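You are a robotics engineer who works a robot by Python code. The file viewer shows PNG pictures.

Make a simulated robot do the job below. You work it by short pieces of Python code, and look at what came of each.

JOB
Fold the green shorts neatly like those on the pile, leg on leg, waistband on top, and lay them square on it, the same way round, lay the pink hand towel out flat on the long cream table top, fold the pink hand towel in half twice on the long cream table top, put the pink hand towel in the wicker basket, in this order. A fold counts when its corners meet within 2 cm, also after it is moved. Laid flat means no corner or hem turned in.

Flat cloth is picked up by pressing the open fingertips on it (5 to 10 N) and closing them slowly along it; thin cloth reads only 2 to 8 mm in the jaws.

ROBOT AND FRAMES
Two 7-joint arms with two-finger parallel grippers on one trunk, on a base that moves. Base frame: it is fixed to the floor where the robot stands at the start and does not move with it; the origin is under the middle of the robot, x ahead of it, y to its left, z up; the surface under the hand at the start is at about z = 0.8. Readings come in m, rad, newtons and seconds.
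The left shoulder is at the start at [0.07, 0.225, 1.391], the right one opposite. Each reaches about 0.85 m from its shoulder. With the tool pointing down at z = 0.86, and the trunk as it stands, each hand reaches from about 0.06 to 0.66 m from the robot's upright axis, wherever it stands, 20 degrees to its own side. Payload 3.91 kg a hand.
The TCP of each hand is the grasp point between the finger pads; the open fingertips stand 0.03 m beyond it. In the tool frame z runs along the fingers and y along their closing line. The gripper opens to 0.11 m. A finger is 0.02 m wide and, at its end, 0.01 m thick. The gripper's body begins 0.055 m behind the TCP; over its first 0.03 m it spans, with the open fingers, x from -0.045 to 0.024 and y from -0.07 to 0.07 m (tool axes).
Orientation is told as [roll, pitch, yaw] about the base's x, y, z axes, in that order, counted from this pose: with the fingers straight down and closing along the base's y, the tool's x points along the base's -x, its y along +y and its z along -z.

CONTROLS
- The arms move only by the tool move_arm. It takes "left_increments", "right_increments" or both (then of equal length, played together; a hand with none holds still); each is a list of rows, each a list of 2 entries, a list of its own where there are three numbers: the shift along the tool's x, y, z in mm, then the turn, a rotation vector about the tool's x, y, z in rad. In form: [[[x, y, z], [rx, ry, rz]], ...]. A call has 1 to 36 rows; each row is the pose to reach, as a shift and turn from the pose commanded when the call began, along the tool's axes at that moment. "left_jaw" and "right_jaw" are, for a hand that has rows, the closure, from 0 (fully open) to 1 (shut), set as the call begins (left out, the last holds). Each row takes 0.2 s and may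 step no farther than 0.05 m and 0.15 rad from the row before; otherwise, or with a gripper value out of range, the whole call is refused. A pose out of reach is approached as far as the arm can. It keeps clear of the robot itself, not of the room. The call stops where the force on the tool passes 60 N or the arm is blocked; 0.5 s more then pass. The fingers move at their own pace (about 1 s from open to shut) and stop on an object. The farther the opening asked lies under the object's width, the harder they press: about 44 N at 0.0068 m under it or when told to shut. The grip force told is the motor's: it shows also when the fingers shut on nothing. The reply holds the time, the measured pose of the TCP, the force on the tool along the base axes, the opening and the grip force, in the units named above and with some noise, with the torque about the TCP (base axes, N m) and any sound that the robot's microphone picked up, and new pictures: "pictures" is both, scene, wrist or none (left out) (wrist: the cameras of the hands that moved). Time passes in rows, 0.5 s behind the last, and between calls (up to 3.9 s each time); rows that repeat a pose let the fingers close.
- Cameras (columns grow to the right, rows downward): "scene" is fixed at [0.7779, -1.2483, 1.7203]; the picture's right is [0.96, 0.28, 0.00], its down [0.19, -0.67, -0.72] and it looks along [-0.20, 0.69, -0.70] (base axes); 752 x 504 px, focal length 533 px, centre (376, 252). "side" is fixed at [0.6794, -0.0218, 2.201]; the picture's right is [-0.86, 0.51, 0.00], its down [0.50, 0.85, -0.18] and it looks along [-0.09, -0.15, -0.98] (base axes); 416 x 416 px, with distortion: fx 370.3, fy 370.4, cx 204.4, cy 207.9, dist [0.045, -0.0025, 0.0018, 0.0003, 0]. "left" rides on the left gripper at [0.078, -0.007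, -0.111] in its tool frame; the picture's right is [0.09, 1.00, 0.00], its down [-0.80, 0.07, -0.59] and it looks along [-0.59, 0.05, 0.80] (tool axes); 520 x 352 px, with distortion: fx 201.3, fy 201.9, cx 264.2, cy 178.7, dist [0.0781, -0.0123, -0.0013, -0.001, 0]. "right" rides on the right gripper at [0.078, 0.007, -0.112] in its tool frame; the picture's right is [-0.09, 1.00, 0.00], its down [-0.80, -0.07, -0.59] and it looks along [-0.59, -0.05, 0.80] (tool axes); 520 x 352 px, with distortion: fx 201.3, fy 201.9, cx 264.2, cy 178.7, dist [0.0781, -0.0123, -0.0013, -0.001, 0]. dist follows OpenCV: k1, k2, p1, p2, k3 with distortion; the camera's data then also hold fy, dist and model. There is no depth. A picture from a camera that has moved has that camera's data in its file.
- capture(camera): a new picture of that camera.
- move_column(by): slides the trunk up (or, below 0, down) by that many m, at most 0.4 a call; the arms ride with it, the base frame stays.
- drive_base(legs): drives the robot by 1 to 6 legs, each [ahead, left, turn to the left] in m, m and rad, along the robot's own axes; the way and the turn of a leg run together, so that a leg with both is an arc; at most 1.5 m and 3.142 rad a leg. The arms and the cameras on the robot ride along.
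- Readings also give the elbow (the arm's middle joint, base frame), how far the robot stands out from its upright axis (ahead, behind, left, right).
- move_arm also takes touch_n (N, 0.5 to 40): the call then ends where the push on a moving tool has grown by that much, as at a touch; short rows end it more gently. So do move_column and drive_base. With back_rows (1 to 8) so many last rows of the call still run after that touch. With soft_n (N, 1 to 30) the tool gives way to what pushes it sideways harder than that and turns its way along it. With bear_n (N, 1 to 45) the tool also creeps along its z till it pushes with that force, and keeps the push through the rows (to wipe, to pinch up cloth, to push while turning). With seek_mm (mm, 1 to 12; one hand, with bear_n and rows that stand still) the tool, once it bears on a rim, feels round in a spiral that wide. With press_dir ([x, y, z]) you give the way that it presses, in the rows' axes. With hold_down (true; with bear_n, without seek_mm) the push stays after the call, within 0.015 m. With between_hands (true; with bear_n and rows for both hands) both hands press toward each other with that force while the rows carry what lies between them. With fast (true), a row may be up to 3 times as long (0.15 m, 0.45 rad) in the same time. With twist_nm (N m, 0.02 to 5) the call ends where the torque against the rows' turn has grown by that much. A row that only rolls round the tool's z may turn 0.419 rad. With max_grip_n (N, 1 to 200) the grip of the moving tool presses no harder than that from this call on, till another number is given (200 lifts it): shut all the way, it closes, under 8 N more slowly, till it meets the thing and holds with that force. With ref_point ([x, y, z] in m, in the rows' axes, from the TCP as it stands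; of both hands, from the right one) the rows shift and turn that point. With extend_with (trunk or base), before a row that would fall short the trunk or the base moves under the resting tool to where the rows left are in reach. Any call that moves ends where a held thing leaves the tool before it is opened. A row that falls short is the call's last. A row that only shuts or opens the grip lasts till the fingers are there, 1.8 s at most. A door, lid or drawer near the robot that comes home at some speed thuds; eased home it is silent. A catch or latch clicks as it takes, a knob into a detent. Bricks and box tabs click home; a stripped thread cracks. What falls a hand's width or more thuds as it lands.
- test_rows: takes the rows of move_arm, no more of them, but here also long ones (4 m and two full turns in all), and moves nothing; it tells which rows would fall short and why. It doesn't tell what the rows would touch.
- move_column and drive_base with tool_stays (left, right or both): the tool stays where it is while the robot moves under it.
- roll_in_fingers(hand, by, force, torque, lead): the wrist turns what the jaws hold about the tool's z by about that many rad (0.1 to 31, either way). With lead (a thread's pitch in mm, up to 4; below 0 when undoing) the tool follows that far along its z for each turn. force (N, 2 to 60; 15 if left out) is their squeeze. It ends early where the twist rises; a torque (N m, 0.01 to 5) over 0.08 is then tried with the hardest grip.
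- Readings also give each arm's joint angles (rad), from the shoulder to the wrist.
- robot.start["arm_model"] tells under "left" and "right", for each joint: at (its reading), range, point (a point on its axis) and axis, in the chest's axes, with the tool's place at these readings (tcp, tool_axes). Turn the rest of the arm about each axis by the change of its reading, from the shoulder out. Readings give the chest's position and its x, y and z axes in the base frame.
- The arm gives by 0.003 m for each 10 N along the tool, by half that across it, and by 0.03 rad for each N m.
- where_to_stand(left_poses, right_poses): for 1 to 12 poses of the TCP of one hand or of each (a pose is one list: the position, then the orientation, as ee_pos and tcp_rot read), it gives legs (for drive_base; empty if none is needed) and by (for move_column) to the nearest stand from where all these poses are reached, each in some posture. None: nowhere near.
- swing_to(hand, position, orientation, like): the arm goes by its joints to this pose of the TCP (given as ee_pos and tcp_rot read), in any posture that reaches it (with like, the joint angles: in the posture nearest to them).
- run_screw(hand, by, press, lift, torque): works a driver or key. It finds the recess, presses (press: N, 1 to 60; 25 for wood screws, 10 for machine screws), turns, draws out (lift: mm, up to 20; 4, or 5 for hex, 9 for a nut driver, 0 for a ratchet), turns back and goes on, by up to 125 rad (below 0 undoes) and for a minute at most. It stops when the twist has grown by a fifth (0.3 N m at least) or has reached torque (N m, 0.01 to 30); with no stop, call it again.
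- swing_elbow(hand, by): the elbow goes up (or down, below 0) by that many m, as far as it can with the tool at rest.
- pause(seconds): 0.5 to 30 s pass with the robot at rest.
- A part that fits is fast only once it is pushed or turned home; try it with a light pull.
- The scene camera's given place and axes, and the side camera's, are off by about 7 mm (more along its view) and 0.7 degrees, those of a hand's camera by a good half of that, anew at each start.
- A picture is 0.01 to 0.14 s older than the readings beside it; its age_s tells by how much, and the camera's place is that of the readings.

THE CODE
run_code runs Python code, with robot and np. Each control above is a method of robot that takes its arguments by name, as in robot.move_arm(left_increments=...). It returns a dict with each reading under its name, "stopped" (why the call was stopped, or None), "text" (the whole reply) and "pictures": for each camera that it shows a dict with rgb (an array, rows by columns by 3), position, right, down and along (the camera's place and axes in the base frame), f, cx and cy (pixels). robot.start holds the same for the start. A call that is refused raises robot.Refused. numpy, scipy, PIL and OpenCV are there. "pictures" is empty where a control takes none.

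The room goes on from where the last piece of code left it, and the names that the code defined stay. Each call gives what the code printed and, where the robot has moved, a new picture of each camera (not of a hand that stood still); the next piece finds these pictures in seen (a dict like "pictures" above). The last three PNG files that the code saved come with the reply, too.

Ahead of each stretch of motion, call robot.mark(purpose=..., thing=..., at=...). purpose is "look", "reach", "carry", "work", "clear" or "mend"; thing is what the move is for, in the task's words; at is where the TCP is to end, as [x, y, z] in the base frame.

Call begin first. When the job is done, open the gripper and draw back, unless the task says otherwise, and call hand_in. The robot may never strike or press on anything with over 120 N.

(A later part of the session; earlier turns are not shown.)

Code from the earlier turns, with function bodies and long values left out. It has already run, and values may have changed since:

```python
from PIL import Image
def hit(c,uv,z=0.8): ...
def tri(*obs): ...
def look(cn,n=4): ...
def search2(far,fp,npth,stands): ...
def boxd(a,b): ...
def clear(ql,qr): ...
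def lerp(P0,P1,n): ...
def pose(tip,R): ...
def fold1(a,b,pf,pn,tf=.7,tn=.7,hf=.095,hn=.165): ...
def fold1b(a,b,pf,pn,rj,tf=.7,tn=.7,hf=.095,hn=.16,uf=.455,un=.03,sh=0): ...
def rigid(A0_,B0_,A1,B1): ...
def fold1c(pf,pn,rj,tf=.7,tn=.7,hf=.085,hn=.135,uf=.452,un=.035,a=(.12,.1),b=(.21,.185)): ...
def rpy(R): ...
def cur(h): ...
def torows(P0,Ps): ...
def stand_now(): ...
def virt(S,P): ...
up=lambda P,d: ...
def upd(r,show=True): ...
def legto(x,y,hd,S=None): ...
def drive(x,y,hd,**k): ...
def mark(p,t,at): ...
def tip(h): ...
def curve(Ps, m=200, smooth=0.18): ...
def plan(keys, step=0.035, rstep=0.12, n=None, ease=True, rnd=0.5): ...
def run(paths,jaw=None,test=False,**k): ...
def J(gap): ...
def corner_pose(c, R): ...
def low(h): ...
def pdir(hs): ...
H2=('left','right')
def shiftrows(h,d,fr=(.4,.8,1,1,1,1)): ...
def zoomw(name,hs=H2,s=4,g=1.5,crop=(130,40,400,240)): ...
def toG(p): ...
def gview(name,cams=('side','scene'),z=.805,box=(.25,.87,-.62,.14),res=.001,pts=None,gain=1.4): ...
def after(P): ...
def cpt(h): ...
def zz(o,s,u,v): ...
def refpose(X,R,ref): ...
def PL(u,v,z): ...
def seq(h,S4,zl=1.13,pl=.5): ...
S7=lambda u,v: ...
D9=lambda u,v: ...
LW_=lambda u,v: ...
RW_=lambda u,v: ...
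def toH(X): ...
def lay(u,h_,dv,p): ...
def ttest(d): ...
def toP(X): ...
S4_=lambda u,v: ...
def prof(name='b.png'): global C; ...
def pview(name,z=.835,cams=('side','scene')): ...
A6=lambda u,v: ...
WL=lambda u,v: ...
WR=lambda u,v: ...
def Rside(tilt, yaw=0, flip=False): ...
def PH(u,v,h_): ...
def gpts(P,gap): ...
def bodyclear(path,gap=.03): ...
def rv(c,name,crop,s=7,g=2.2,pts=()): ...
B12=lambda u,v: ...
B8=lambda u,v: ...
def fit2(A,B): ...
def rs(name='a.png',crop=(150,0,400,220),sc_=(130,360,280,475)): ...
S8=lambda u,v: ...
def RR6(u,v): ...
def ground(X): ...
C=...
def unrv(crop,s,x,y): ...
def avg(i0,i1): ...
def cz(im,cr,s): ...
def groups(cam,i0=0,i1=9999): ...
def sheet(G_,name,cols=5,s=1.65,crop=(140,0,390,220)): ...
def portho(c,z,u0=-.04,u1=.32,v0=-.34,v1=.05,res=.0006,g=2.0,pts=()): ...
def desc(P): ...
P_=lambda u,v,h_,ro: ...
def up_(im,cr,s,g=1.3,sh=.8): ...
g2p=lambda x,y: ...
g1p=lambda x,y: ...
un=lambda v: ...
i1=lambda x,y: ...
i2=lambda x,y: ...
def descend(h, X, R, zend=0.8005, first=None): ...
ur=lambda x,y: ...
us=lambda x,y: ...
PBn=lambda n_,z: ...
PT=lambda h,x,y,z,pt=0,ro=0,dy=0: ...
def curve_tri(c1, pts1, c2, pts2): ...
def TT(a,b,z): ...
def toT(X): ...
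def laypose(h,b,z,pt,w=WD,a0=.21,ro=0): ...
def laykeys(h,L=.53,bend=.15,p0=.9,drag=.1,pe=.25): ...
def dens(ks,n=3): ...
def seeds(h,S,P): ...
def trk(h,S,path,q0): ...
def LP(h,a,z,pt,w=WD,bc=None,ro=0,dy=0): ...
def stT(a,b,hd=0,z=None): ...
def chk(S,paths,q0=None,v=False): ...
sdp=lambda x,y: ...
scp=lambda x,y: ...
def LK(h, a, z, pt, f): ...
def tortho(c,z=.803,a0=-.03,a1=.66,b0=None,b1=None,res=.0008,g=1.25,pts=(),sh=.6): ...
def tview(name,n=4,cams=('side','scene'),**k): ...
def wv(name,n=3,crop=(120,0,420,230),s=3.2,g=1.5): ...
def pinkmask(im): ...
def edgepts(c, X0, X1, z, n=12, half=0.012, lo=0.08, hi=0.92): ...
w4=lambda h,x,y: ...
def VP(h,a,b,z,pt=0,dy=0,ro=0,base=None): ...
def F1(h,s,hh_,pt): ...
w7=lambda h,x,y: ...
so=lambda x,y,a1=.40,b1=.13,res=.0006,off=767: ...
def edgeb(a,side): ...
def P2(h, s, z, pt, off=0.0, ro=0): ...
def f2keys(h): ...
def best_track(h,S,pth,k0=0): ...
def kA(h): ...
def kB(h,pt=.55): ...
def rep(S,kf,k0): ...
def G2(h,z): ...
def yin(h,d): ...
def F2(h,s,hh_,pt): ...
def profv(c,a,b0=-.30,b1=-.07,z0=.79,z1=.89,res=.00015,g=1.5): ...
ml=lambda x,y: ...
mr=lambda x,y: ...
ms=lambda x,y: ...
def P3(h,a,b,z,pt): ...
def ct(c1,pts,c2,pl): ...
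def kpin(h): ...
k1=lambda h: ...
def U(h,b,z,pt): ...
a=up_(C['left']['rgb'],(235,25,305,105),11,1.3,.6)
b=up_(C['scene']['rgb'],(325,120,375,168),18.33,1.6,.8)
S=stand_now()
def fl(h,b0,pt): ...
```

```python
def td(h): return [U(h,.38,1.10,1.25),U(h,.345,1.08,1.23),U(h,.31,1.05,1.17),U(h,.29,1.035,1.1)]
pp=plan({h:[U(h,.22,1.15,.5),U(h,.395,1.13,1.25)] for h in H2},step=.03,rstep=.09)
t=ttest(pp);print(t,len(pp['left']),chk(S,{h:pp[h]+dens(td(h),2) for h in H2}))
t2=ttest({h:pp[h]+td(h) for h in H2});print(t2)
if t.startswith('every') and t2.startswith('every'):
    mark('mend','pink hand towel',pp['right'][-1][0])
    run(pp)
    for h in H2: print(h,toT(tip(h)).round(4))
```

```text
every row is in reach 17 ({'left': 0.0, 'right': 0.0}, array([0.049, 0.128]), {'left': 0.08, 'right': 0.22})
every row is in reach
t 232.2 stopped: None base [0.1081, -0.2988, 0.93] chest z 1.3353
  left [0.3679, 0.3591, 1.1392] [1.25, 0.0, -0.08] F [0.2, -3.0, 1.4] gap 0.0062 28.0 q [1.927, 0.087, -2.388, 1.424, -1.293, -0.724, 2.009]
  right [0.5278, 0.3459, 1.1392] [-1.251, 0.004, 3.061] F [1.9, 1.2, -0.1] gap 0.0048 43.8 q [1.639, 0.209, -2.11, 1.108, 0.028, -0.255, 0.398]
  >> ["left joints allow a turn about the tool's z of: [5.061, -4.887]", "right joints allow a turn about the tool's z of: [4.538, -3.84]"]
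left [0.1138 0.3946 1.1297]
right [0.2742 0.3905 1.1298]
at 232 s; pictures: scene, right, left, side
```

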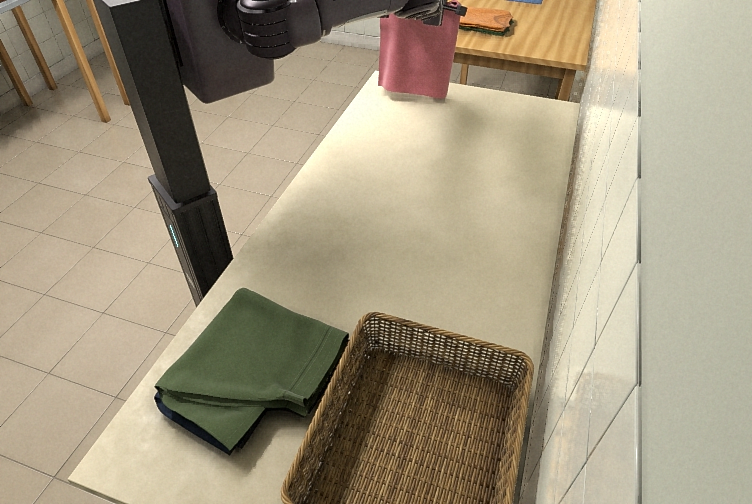

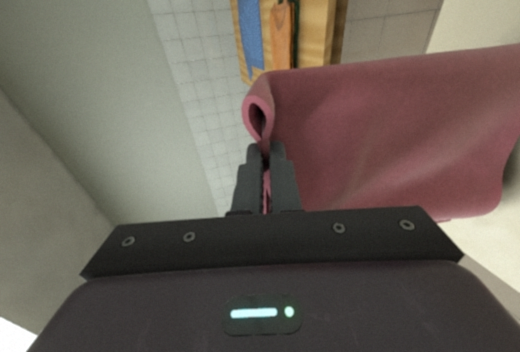

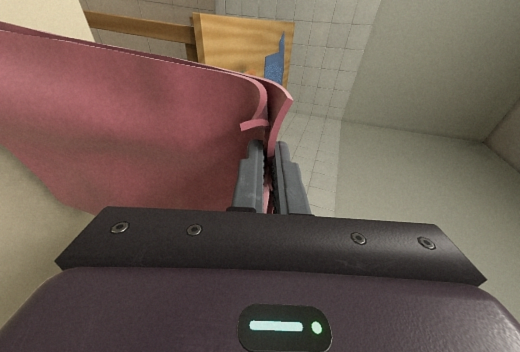

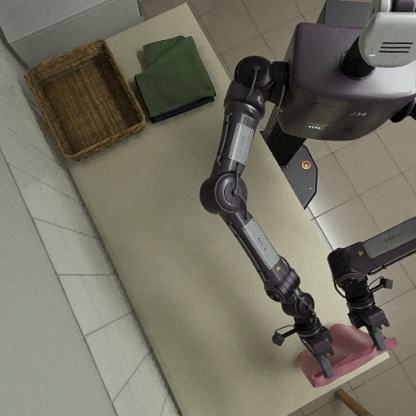

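```python
for cn,n in(('left',2),('right',2),('scene',4),('side',3)):C[cn]=look(cn,n)
a=up_(C['scene']['rgb'],(365,0,475,115),8,1.2,.6);b=up_(C['side']['rgb'],(285,300,400,415),8,1.3,.6)
Image.fromarray(np.hstack([a,b])).save('s.png')
Image.fromarray(np.hstack([up_(C['left']['rgb'],(0,0,320,230),2.9,1.4,.6),up_(C['right']['rgb'],(200,20,520,250),2.9,1.4,.6)])).save('w.png')
print(toT(hit(C['scene'],(376,71))),toT(hit(C['scene'],(450,83))),toT(hit(C['scene'],(415,100))))
```

```text
[0.0083 0.5452 0.8   ] [0.2874 0.5471 0.8   ] [0.203  0.3896 0.8   ]
at 234 s; pictures: s.png, w.png
```

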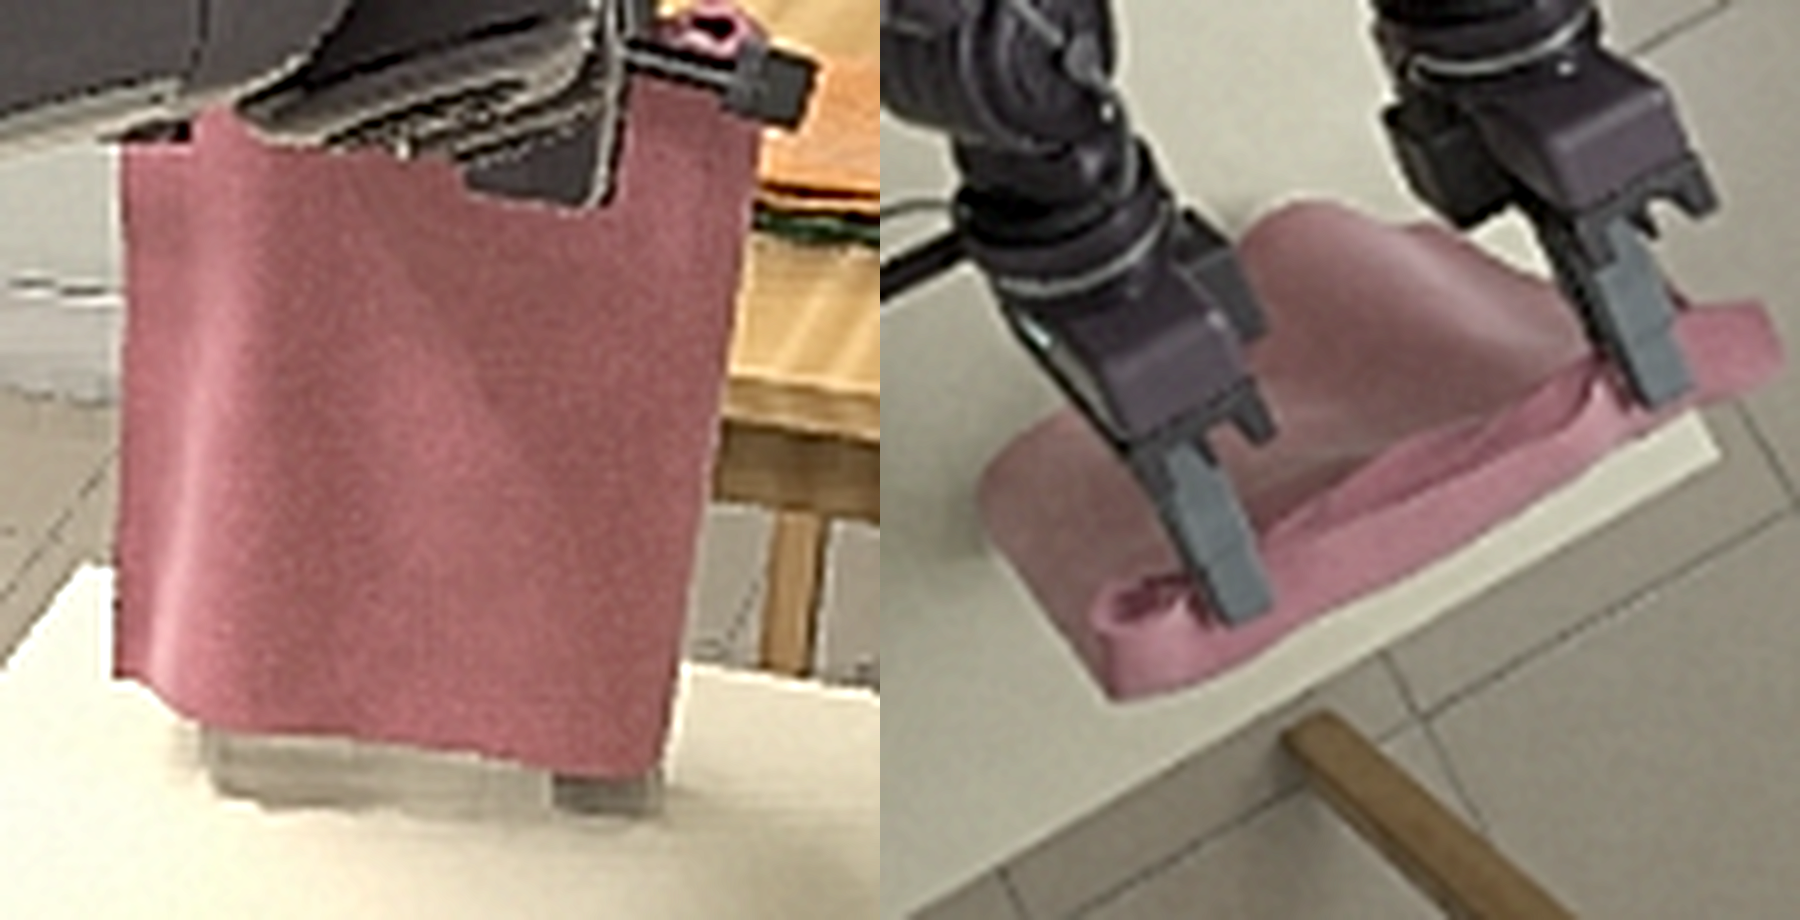

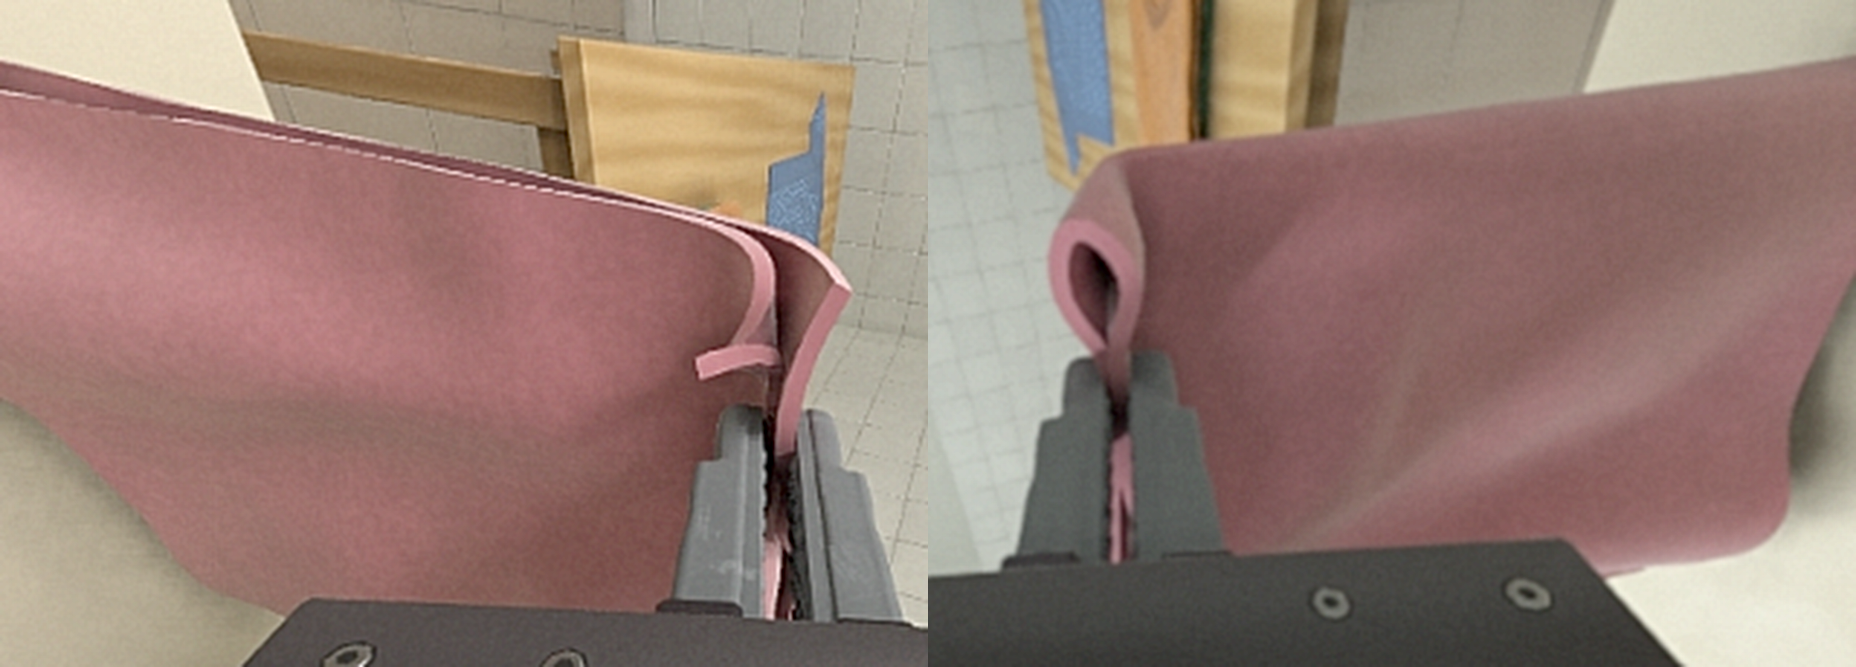

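```python
print(toT(tri((C['scene'],(446.3,96.9)),(C['side'],(298.5,364)))[0]),toT(tri((C['scene'],(389,89.5)),(C['side'],(338,325.5)))[0]))
def td(h): return [U(h,.378,1.106,1.25),U(h,.342,1.085,1.23),U(h,.305,1.055,1.16),U(h,.275,1.025,1.05)]
pp=plan({h:td(h) for h in H2},step=.016,rstep=.06)
t=ttest(pp);print(t,len(pp['left']))
if t.startswith('every'):
    mark('mend','pink hand towel',pp['right'][-1][0])
    run(pp)
    for h in H2: print(h,toT(tip(h)).round(4))
    for cn,n in(('left',2),('right',2),('scene',4),('side',3)):C[cn]=look(cn,n)
    a=up_(C['scene']['rgb'],(355,15,475,130),8,1.2,.6);b=up_(C['side']['rgb'],(265,280,380,395),8,1.3,.6)
    Image.fromarray(np.hstack([a,b])).save('s.png')
    Image.fromarray(np.hstack([up_(C['left']['rgb'],(0,0,320,230),2.9,1.4,.6),up_(C['right']['rgb'],(200,20,520,250),2.9,1.4,.6)])).save('w.png')
```

```text
[0.3    0.4278 0.8099] [0.1133 0.3745 0.8306]
every row is in reach 12
t 236.8 stopped: None base [0.1081, -0.2988, 0.93] chest z 1.3362
  left [0.3627, 0.2416, 1.0398] [1.053, 0.003, -0.082] F [-0.3, -2.8, 1.7] gap 0.0063 28.4 q [1.794, -0.072, -2.367, 1.543, -1.426, -0.606, 2.327]
  right [0.521, 0.2285, 1.0401] [-1.054, 0.002, 3.06] F [2.0, 2.4, 0.7] gap 0.0048 44.6 q [1.6, 0.464, -2.166, 1.503, -0.009, -0.384, 0.305]
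  >> ["left joints allow a turn about the tool's z of: [5.411, -0.698]", "right joints allow a turn about the tool's z of: [4.538, -3.665]"]
left [0.1152 0.2746 1.025 ]
right [0.2741 0.2705 1.0253]
at 238 s; pictures: scene, right, left, side, s.png, w.png
```

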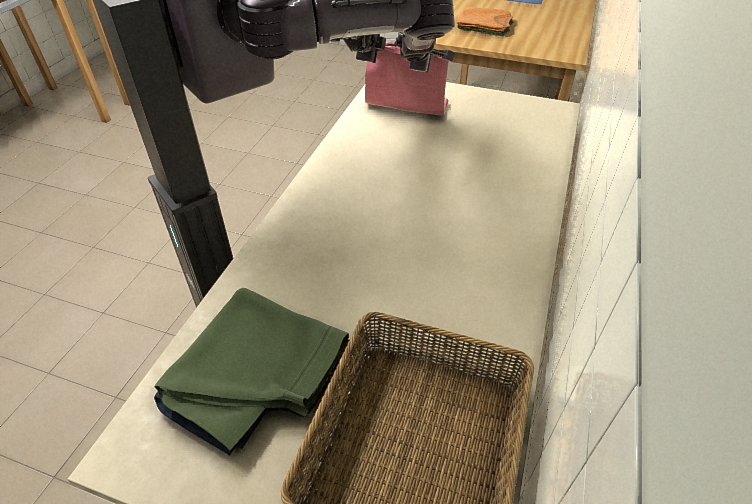

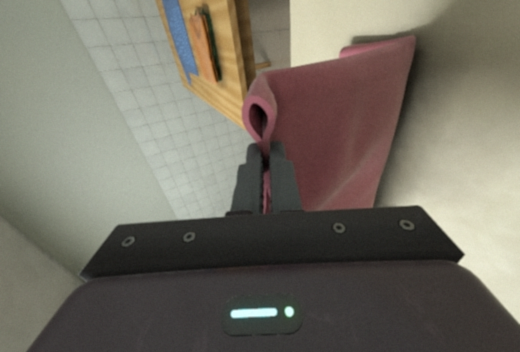

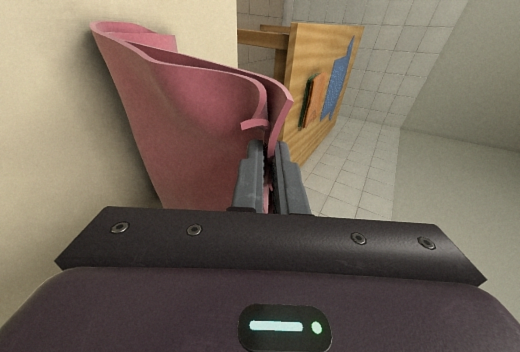

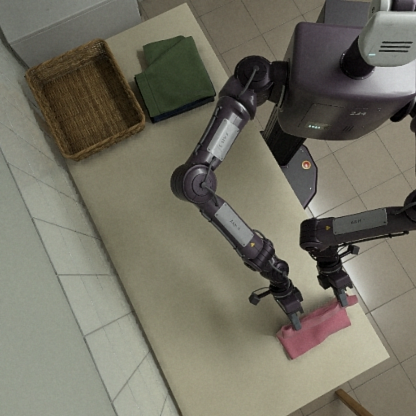

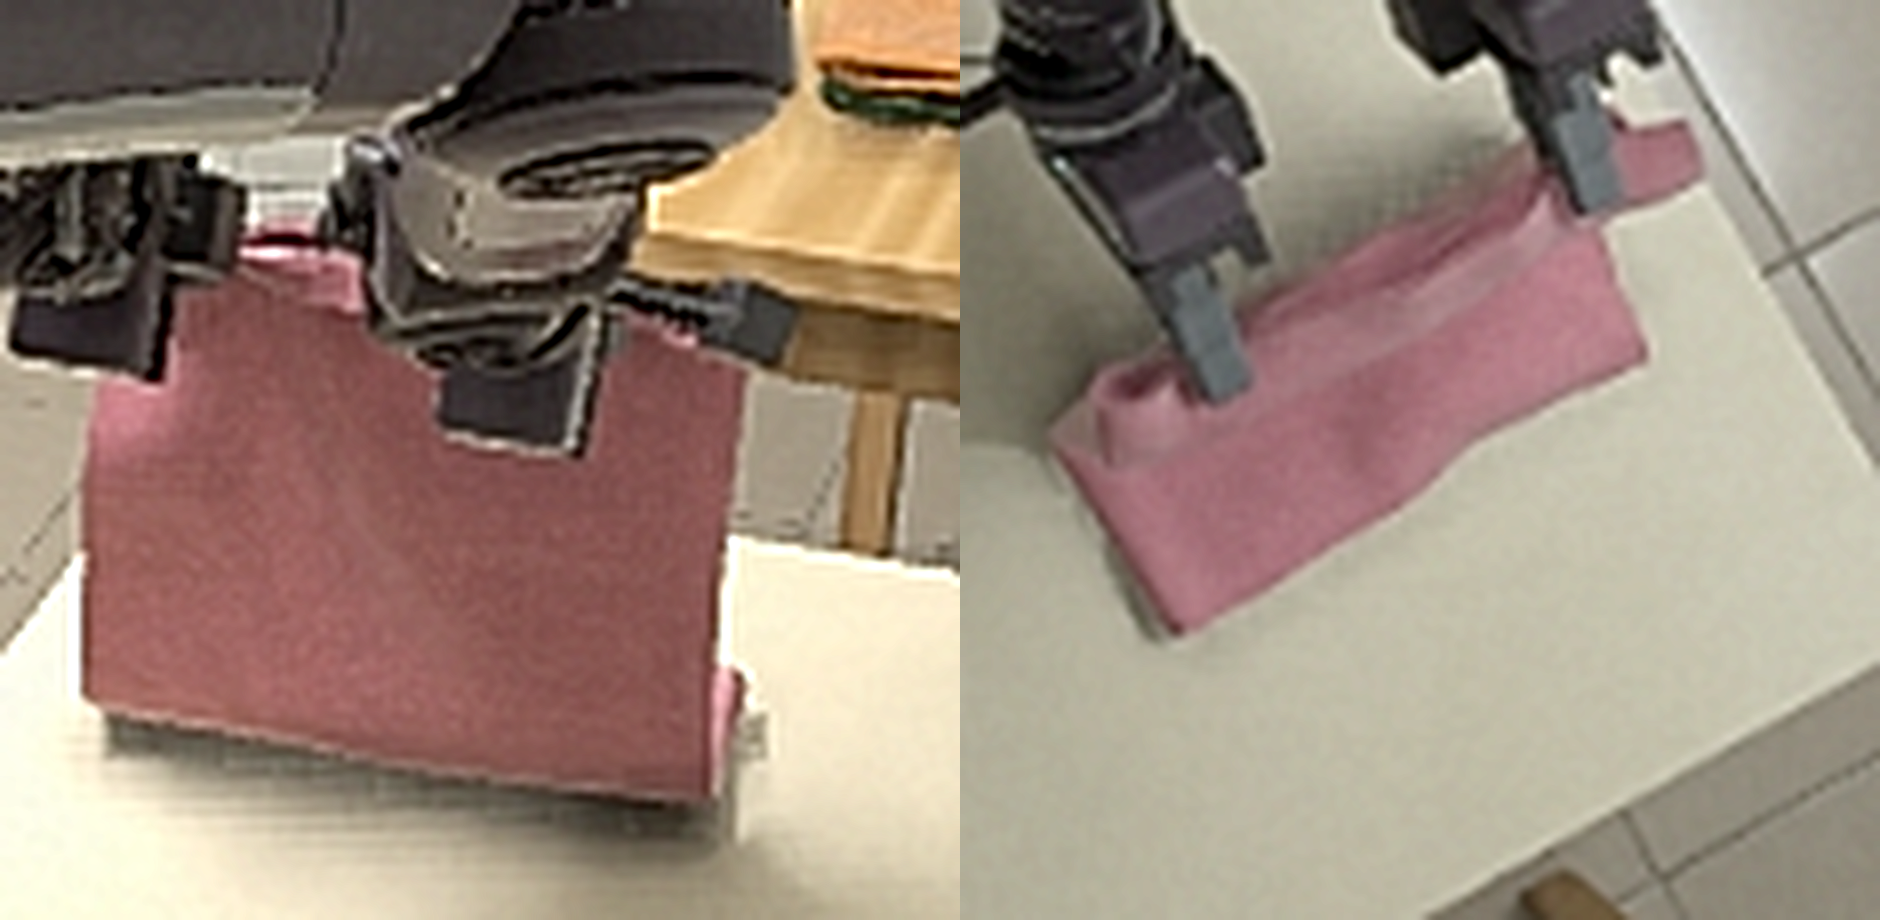

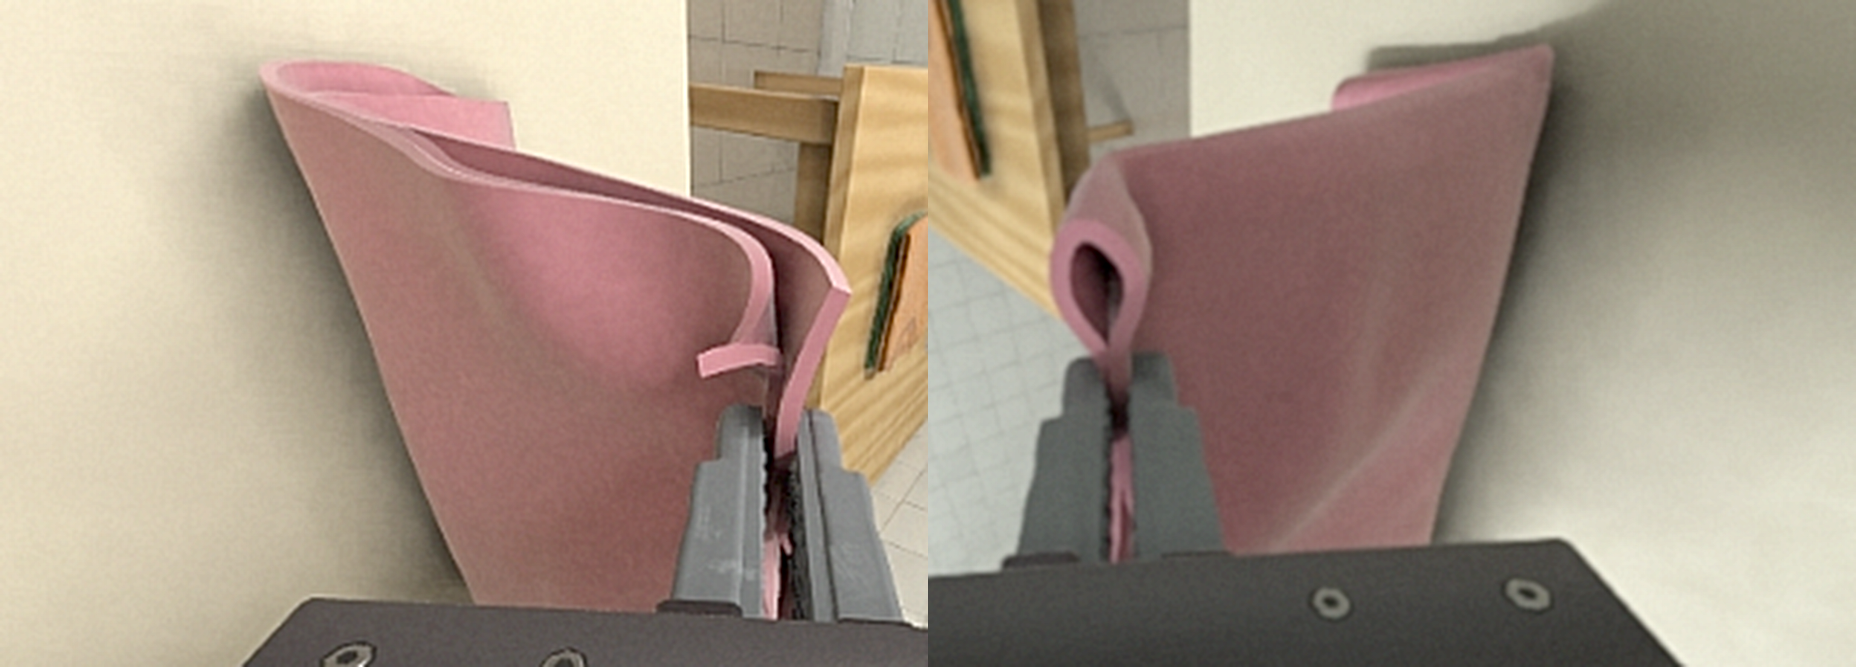

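```python
C['left']=look('left',10);C['side']=look('side',10)
a=up_(C['left']['rgb'],(80,5,200,75),12,1.1,.8)
Image.fromarray(a).save('w.png')
Image.fromarray(tortho(C['side'],z=.808,a0=0,a1=.38,b0=.22,b1=.48,res=.0004,g=1.2)).save('s.png')
for p in[(175,35.2),(155,31.5),(138,24)]:print(p,toT(hit(C['left'],p,.808)).round(4),toT(hit(C['left'],p,.803)).round(4))
```

```text
(175, 35.2) [0.0666 0.3994 0.808 ] [0.0671 0.4038 0.803 ]
(155, 31.5) [0.0632 0.3696 0.808 ] [0.0636 0.3735 0.803 ]
(138, 24) [0.0569 0.3496 0.808 ] [0.0572 0.3531 0.803 ]
at 238 s; pictures: w.png, s.png
```

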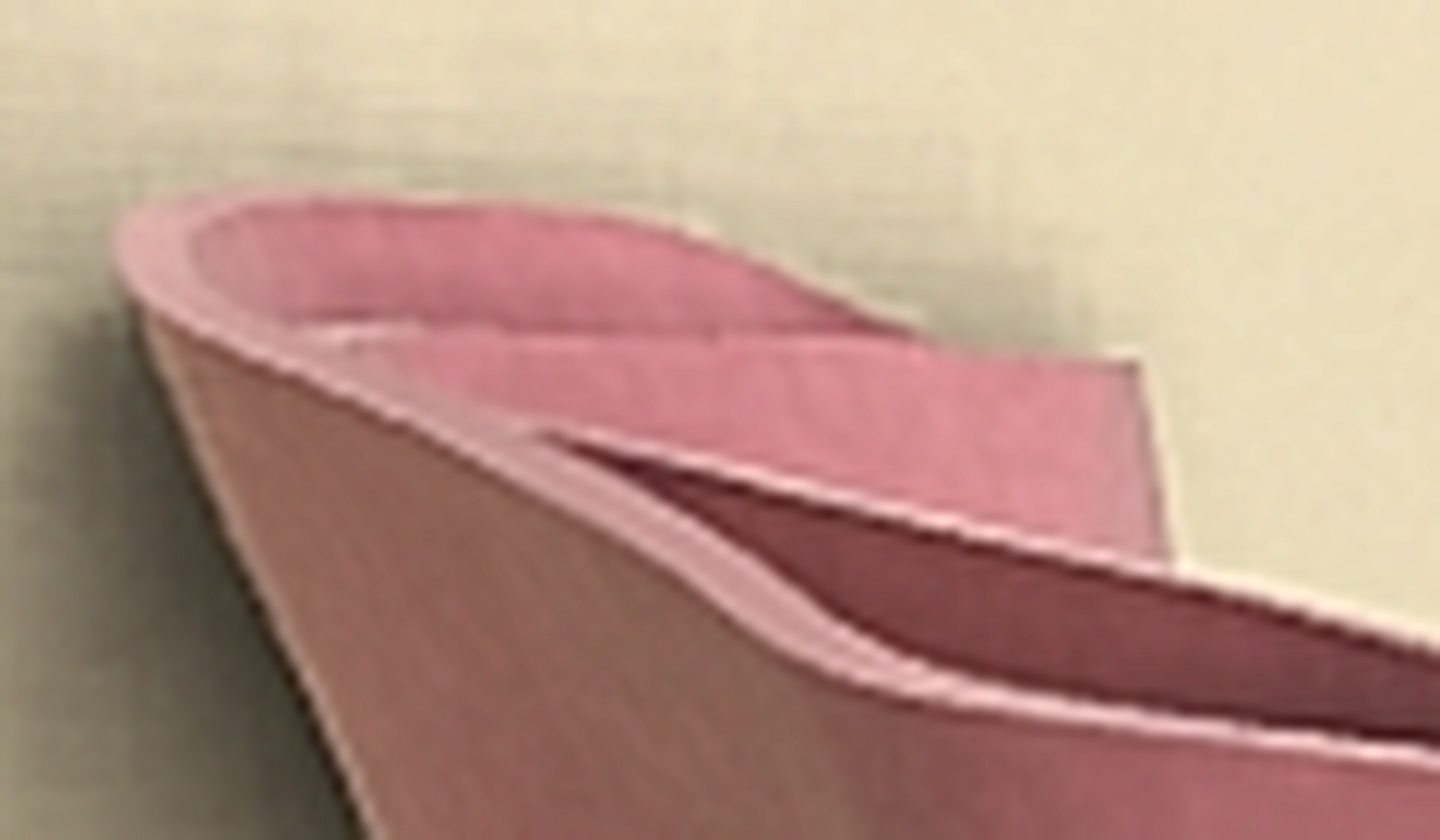

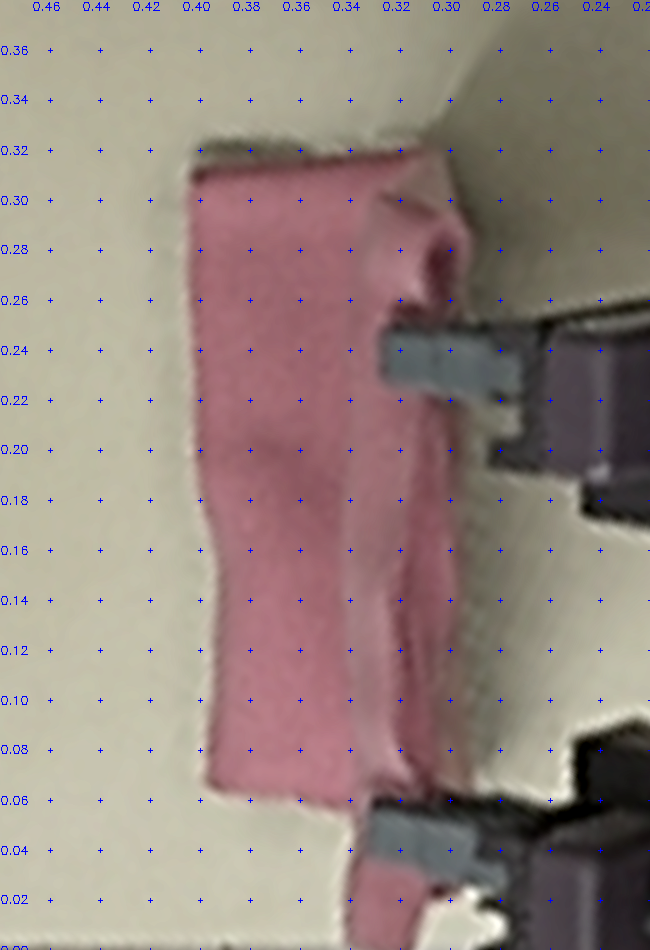

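```python
pp=plan({h:[U(h,.14,.995,.55),U(h,.05,.972,.2),U(h,-.02,.96,0.03)] for h in H2},step=.028,rstep=.09)
t=ttest(pp);print(t,len(pp['left']),chk(S,pp))
if t.startswith('every'):
    mark('mend','pink hand towel',pp['right'][-1][0])
    run(pp)
    for h in H2: print(h,toT(tip(h)).round(4))
    for cn,n in(('left',6),('right',6),('scene',4),('side',6)):C[cn]=look(cn,n)
    Image.fromarray(np.hstack([tortho(C[c],z=.808,a0=0,a1=.38,b0=-.08,b1=.22,res=.0005,g=1.2) for c in('side','left','right')])).save('s.png')
    Image.fromarray(np.hstack([up_(C['left']['rgb'],(220,0,460,215),3.9,1.3,.6),up_(C['right']['rgb'],(70,0,310,215),3.9,1.3,.6)])).save('w.png')
```

```text
every row is in reach 14 ({'left': 0.0, 'right': 0.0}, array([0.047, 0.119]), {'left': 0.04, 'right': 0.24})
t 240.8 stopped: None base [0.1081, -0.2988, 0.93] chest z 1.3357
  left [0.3432, -0.0268, 0.9911] [0.023, 0.0, -0.079] F [1.5, 0.7, -0.5] gap 0.0063 28.1 q [1.749, 0.079, -2.005, 1.866, -1.136, 0.031, 2.328]
  right [0.5022, -0.04, 0.9909] [-0.024, -0.004, 3.058] F [1.1, 2.2, -1.0] gap 0.0048 44.2 q [1.869, 0.607, -2.225, 1.902, -1.019, 0.066, 0.674]
  >> ["left joints allow a turn about the tool's z of: [3.665, -0.698]", "right joints allow a turn about the tool's z of: [2.443, -3.84]"]
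left [ 0.1105 -0.0199  0.9611]
right [ 0.2698 -0.0239  0.9609]
at 241 s; pictures: scene, right, left, side, s.png, w.png
```

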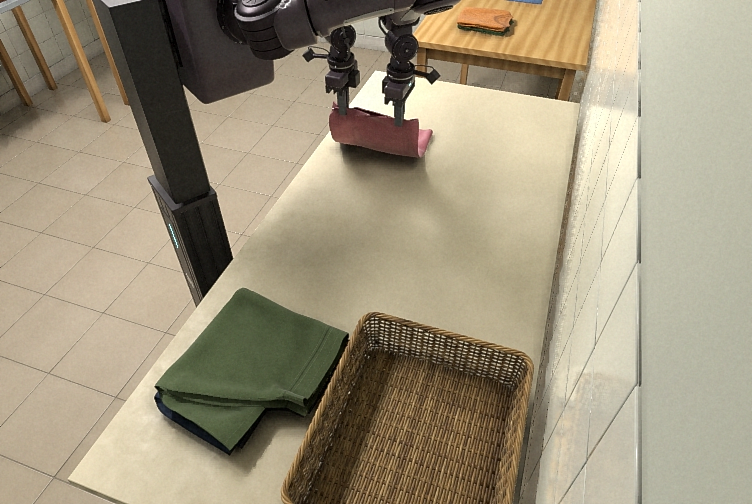

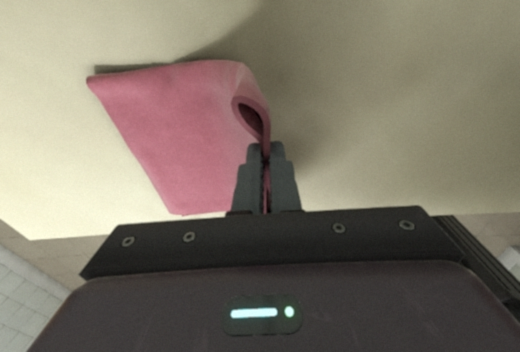

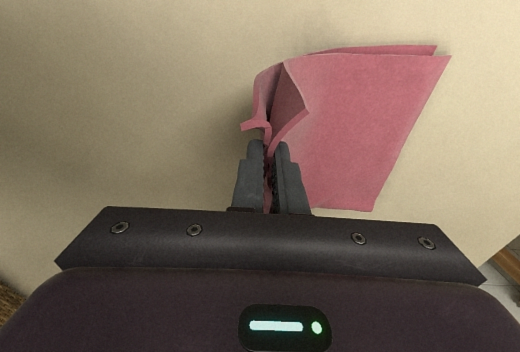

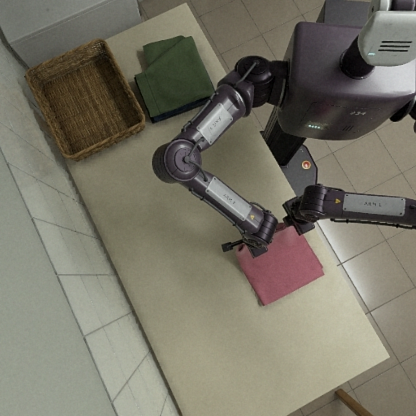

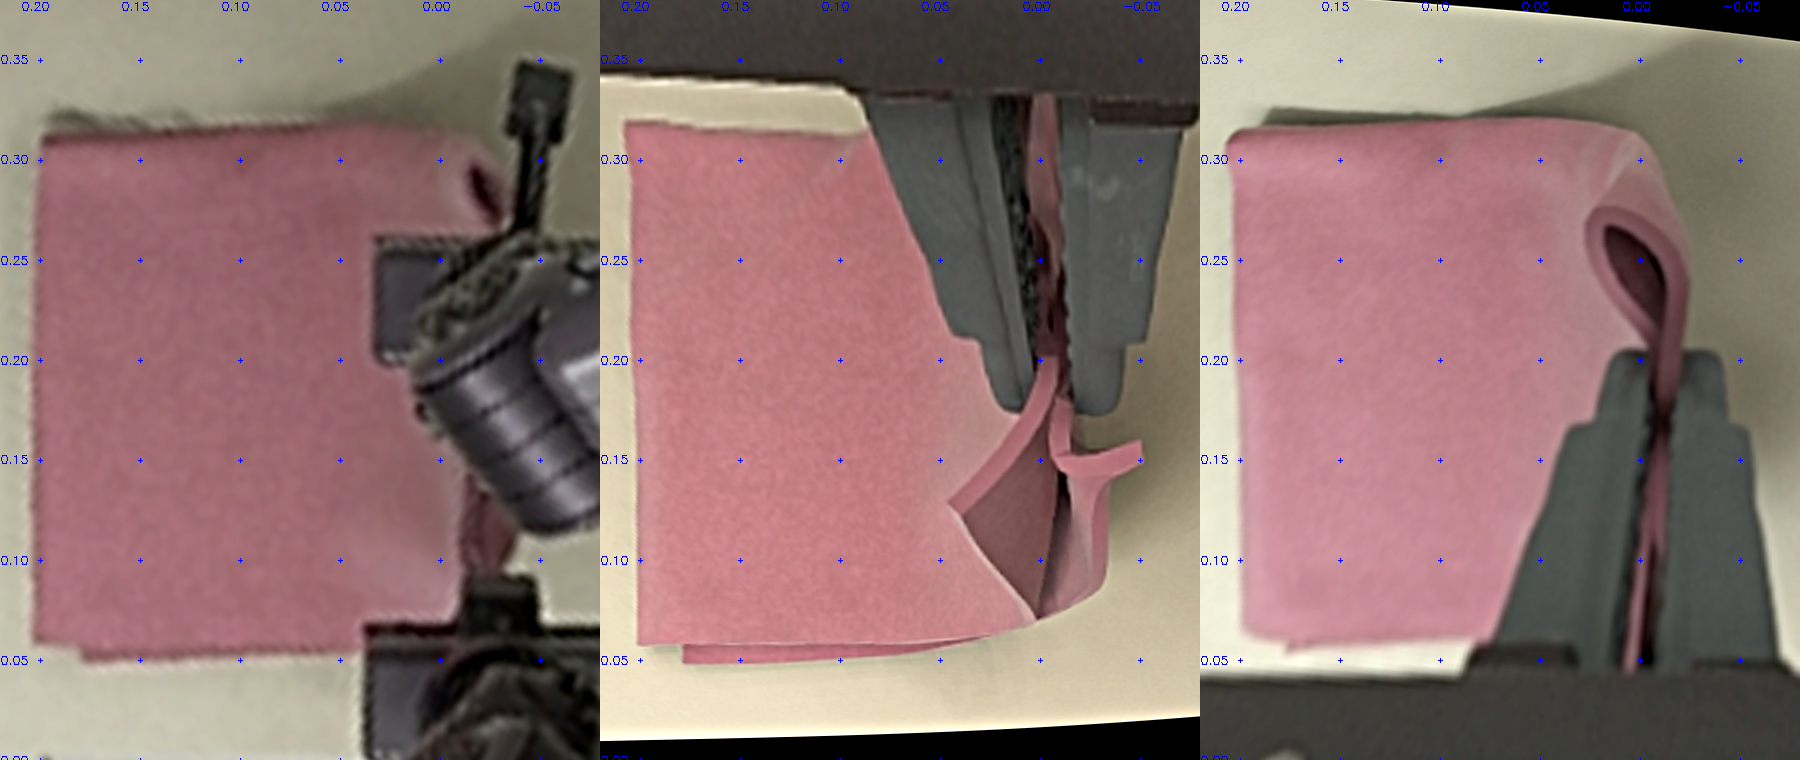

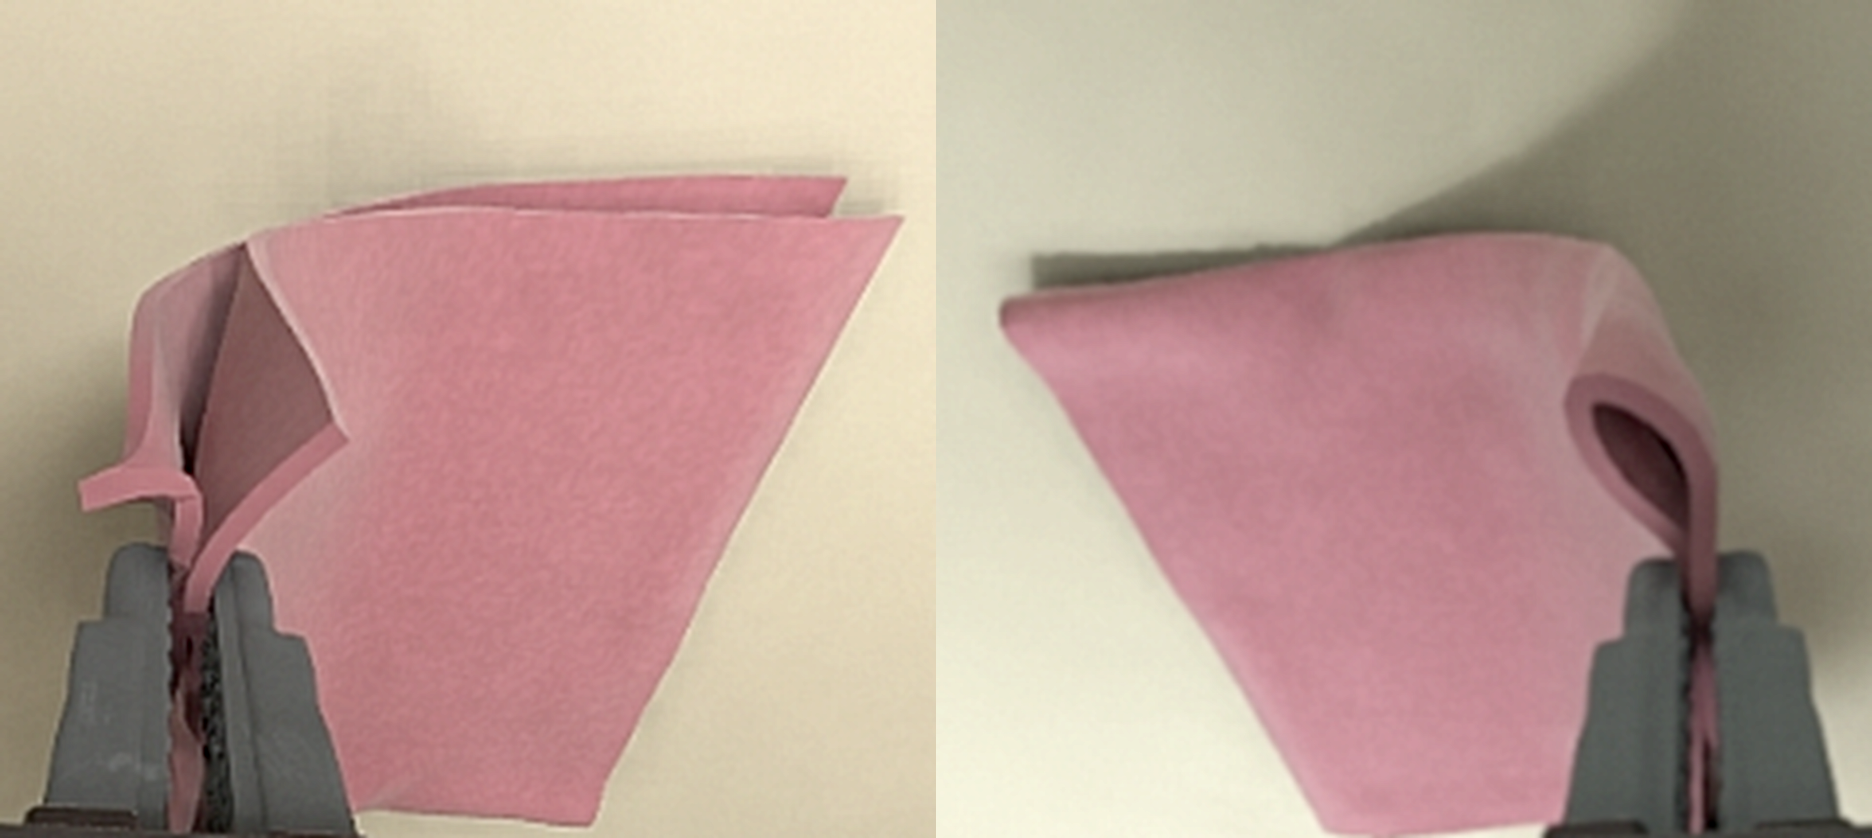

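```python
wl=lambda x,y:np.array([220+(x+.5)/3.9-.5,(y+.5)/3.9-.5])
print('B',toT(hit(C['left'],wl(903,217),.809)).round(4),'C',toT(hit(C['left'],wl(847,178),.804)).round(4))
S=stand_now();print(toT(np.r_[S[:2],0]))
for db in(0,-.05,-.09):
  S2=stT(-.11,-.31+db,.98)
  for pt in(.1,.25,.4):
    pa={h:dens([U(h,-.02,.96,.03),U(h,-.07,.89,pt*.6),U(h,-.10,.83,pt),U(h,-.125,.88,pt*.7),U(h,-.14,.85,.1),U(h,-.14,.802,.1)],3) for h in H2}
    print(db,pt,chk(S2,pa))
```

```text
B [0.0576 0.2004 0.809 ] C [0.0487 0.1816 0.804 ]
[-0.1088 -0.3055  0.    ]
0 0.1 ({'left': 0.0, 'right': 0.0}, array([0.05 , 0.051]), {'left': 0.14, 'right': 0.3})
0 0.25 ({'left': 0.0, 'right': 0.0}, array([0.049, 0.033]), {'left': 0.07, 'right': 0.34})
0 0.4 ({'left': 0.003, 'right': 0.0}, array([0.047, 0.014]), {'left': 0.04, 'right': 0.34})
-0.05 0.1 ({'left': 0.0, 'right': 0.0}, array([0.05 , 0.089]), {'left': 0.18, 'right': 0.29})
-0.05 0.25 ({'left': 0.0, 'right': 0.0}, array([0.05 , 0.074]), {'left': 0.12, 'right': 0.34})
-0.05 0.4 ({'left': 0.0, 'right': 0.0}, array([0.046, 0.052]), {'left': 0.04, 'right': 0.33})
-0.09 0.1 ({'left': 0.0, 'right': 0.0}, array([0.05 , 0.115]), {'left': 0.2, 'right': 0.29})
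-0.09 0.25 ({'left': 0.0, 'right': 0.0}, array([0.05 , 0.103]), {'left': 0.15, 'right': 0.34})
-0.09 0.4 ({'left': 0.0, 'right': 0.0}, array([0.048, 0.086]), {'left': 0.07, 'right': 0.32})
at 241 s; pictures: none, as the robot has not moved
```

```python
pp=plan({h:[U(h,-.075,.89,.15),U(h,-.107,.84,.25)] for h in H2},step=.025,rstep=.08)
rel=lambda h:[U(h,-.107,.84,.25),U(h,-.11,.845,.25),U(h,-.118,.862,.21),U(h,-.128,.88,.15),U(h,-.135,.89,.1)]
t=ttest({h:pp[h]+rel(h) for h in H2});print(t)
if t.startswith('every'):
    mark('mend','pink hand towel',pp['right'][-1][0])
    run(pp)
    run({h:rel(h) for h in H2},jaw={h:J(.07) for h in H2})
    for h in H2: print(h,toT(tip(h)).round(4))
    wv('w.png',4,crop=(130,20,410,220),s=3.4)
    C['scene']=look('scene',6);C['side']=look('side',6)
    Image.fromarray(up_(C['scene']['rgb'],(290,100,450,215),10)).save('s.png')
    Image.fromarray(np.hstack([tortho(C[c],z=.806,a0=0,a1=.38,b0=-.2,b1=.24,res=.0007,g=1.2) for c in('side','left','right')])).save('t.png')
```

```text
every row is in reach
t 244.0 stopped: None base [0.1081, -0.2988, 0.93] chest z 1.3353
  left [0.3373, -0.1205, 0.869] [0.25, 0.003, -0.084] F [1.6, 0.0, 0.9] gap 0.0062 28.2 q [1.344, -0.325, -2.142, 1.58, -1.286, -0.368, 2.538]
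  right [0.4973, -0.1339, 0.8685] [-0.25, -0.003, 3.06] F [2.2, 0.9, -0.2] gap 0.0048 44.4 q [1.365, 1.04, -2.155, 2.033, -0.634, -0.476, 0.199]
  >> ["left joints allow a turn about the tool's z of: [0.349, -0.524]", "right joints allow a turn about the tool's z of: [2.967, -3.316]"]
t 245.5 stopped: None base [0.1081, -0.2988, 0.93] chest z 1.3353
  left [0.3361, -0.1448, 0.9197] [0.108, -0.003, -0.082] F [-0.2, -0.4, -0.1] gap 0.0701 0.0 q [1.407, -0.234, -1.979, 1.728, -1.318, -0.284, 2.545]
  right [0.4942, -0.157, 0.9208] [-0.103, 0.002, 3.06] F [2.6, 1.4, -2.9] gap 0.0704 0.0 q [1.494, 1.063, -2.084, 2.15, -0.99, -0.386, 0.414]
  >> ["left joints allow a turn about the tool's z of: [1.745, -0.524]", "right joints allow a turn about the tool's z of: [2.618, -3.491]"]
left [ 0.1103 -0.1355  0.8899]
right [ 0.2688 -0.1388  0.891 ]
at 245 s; pictures: scene, right, left, side, w.png, s.png, t.png
```

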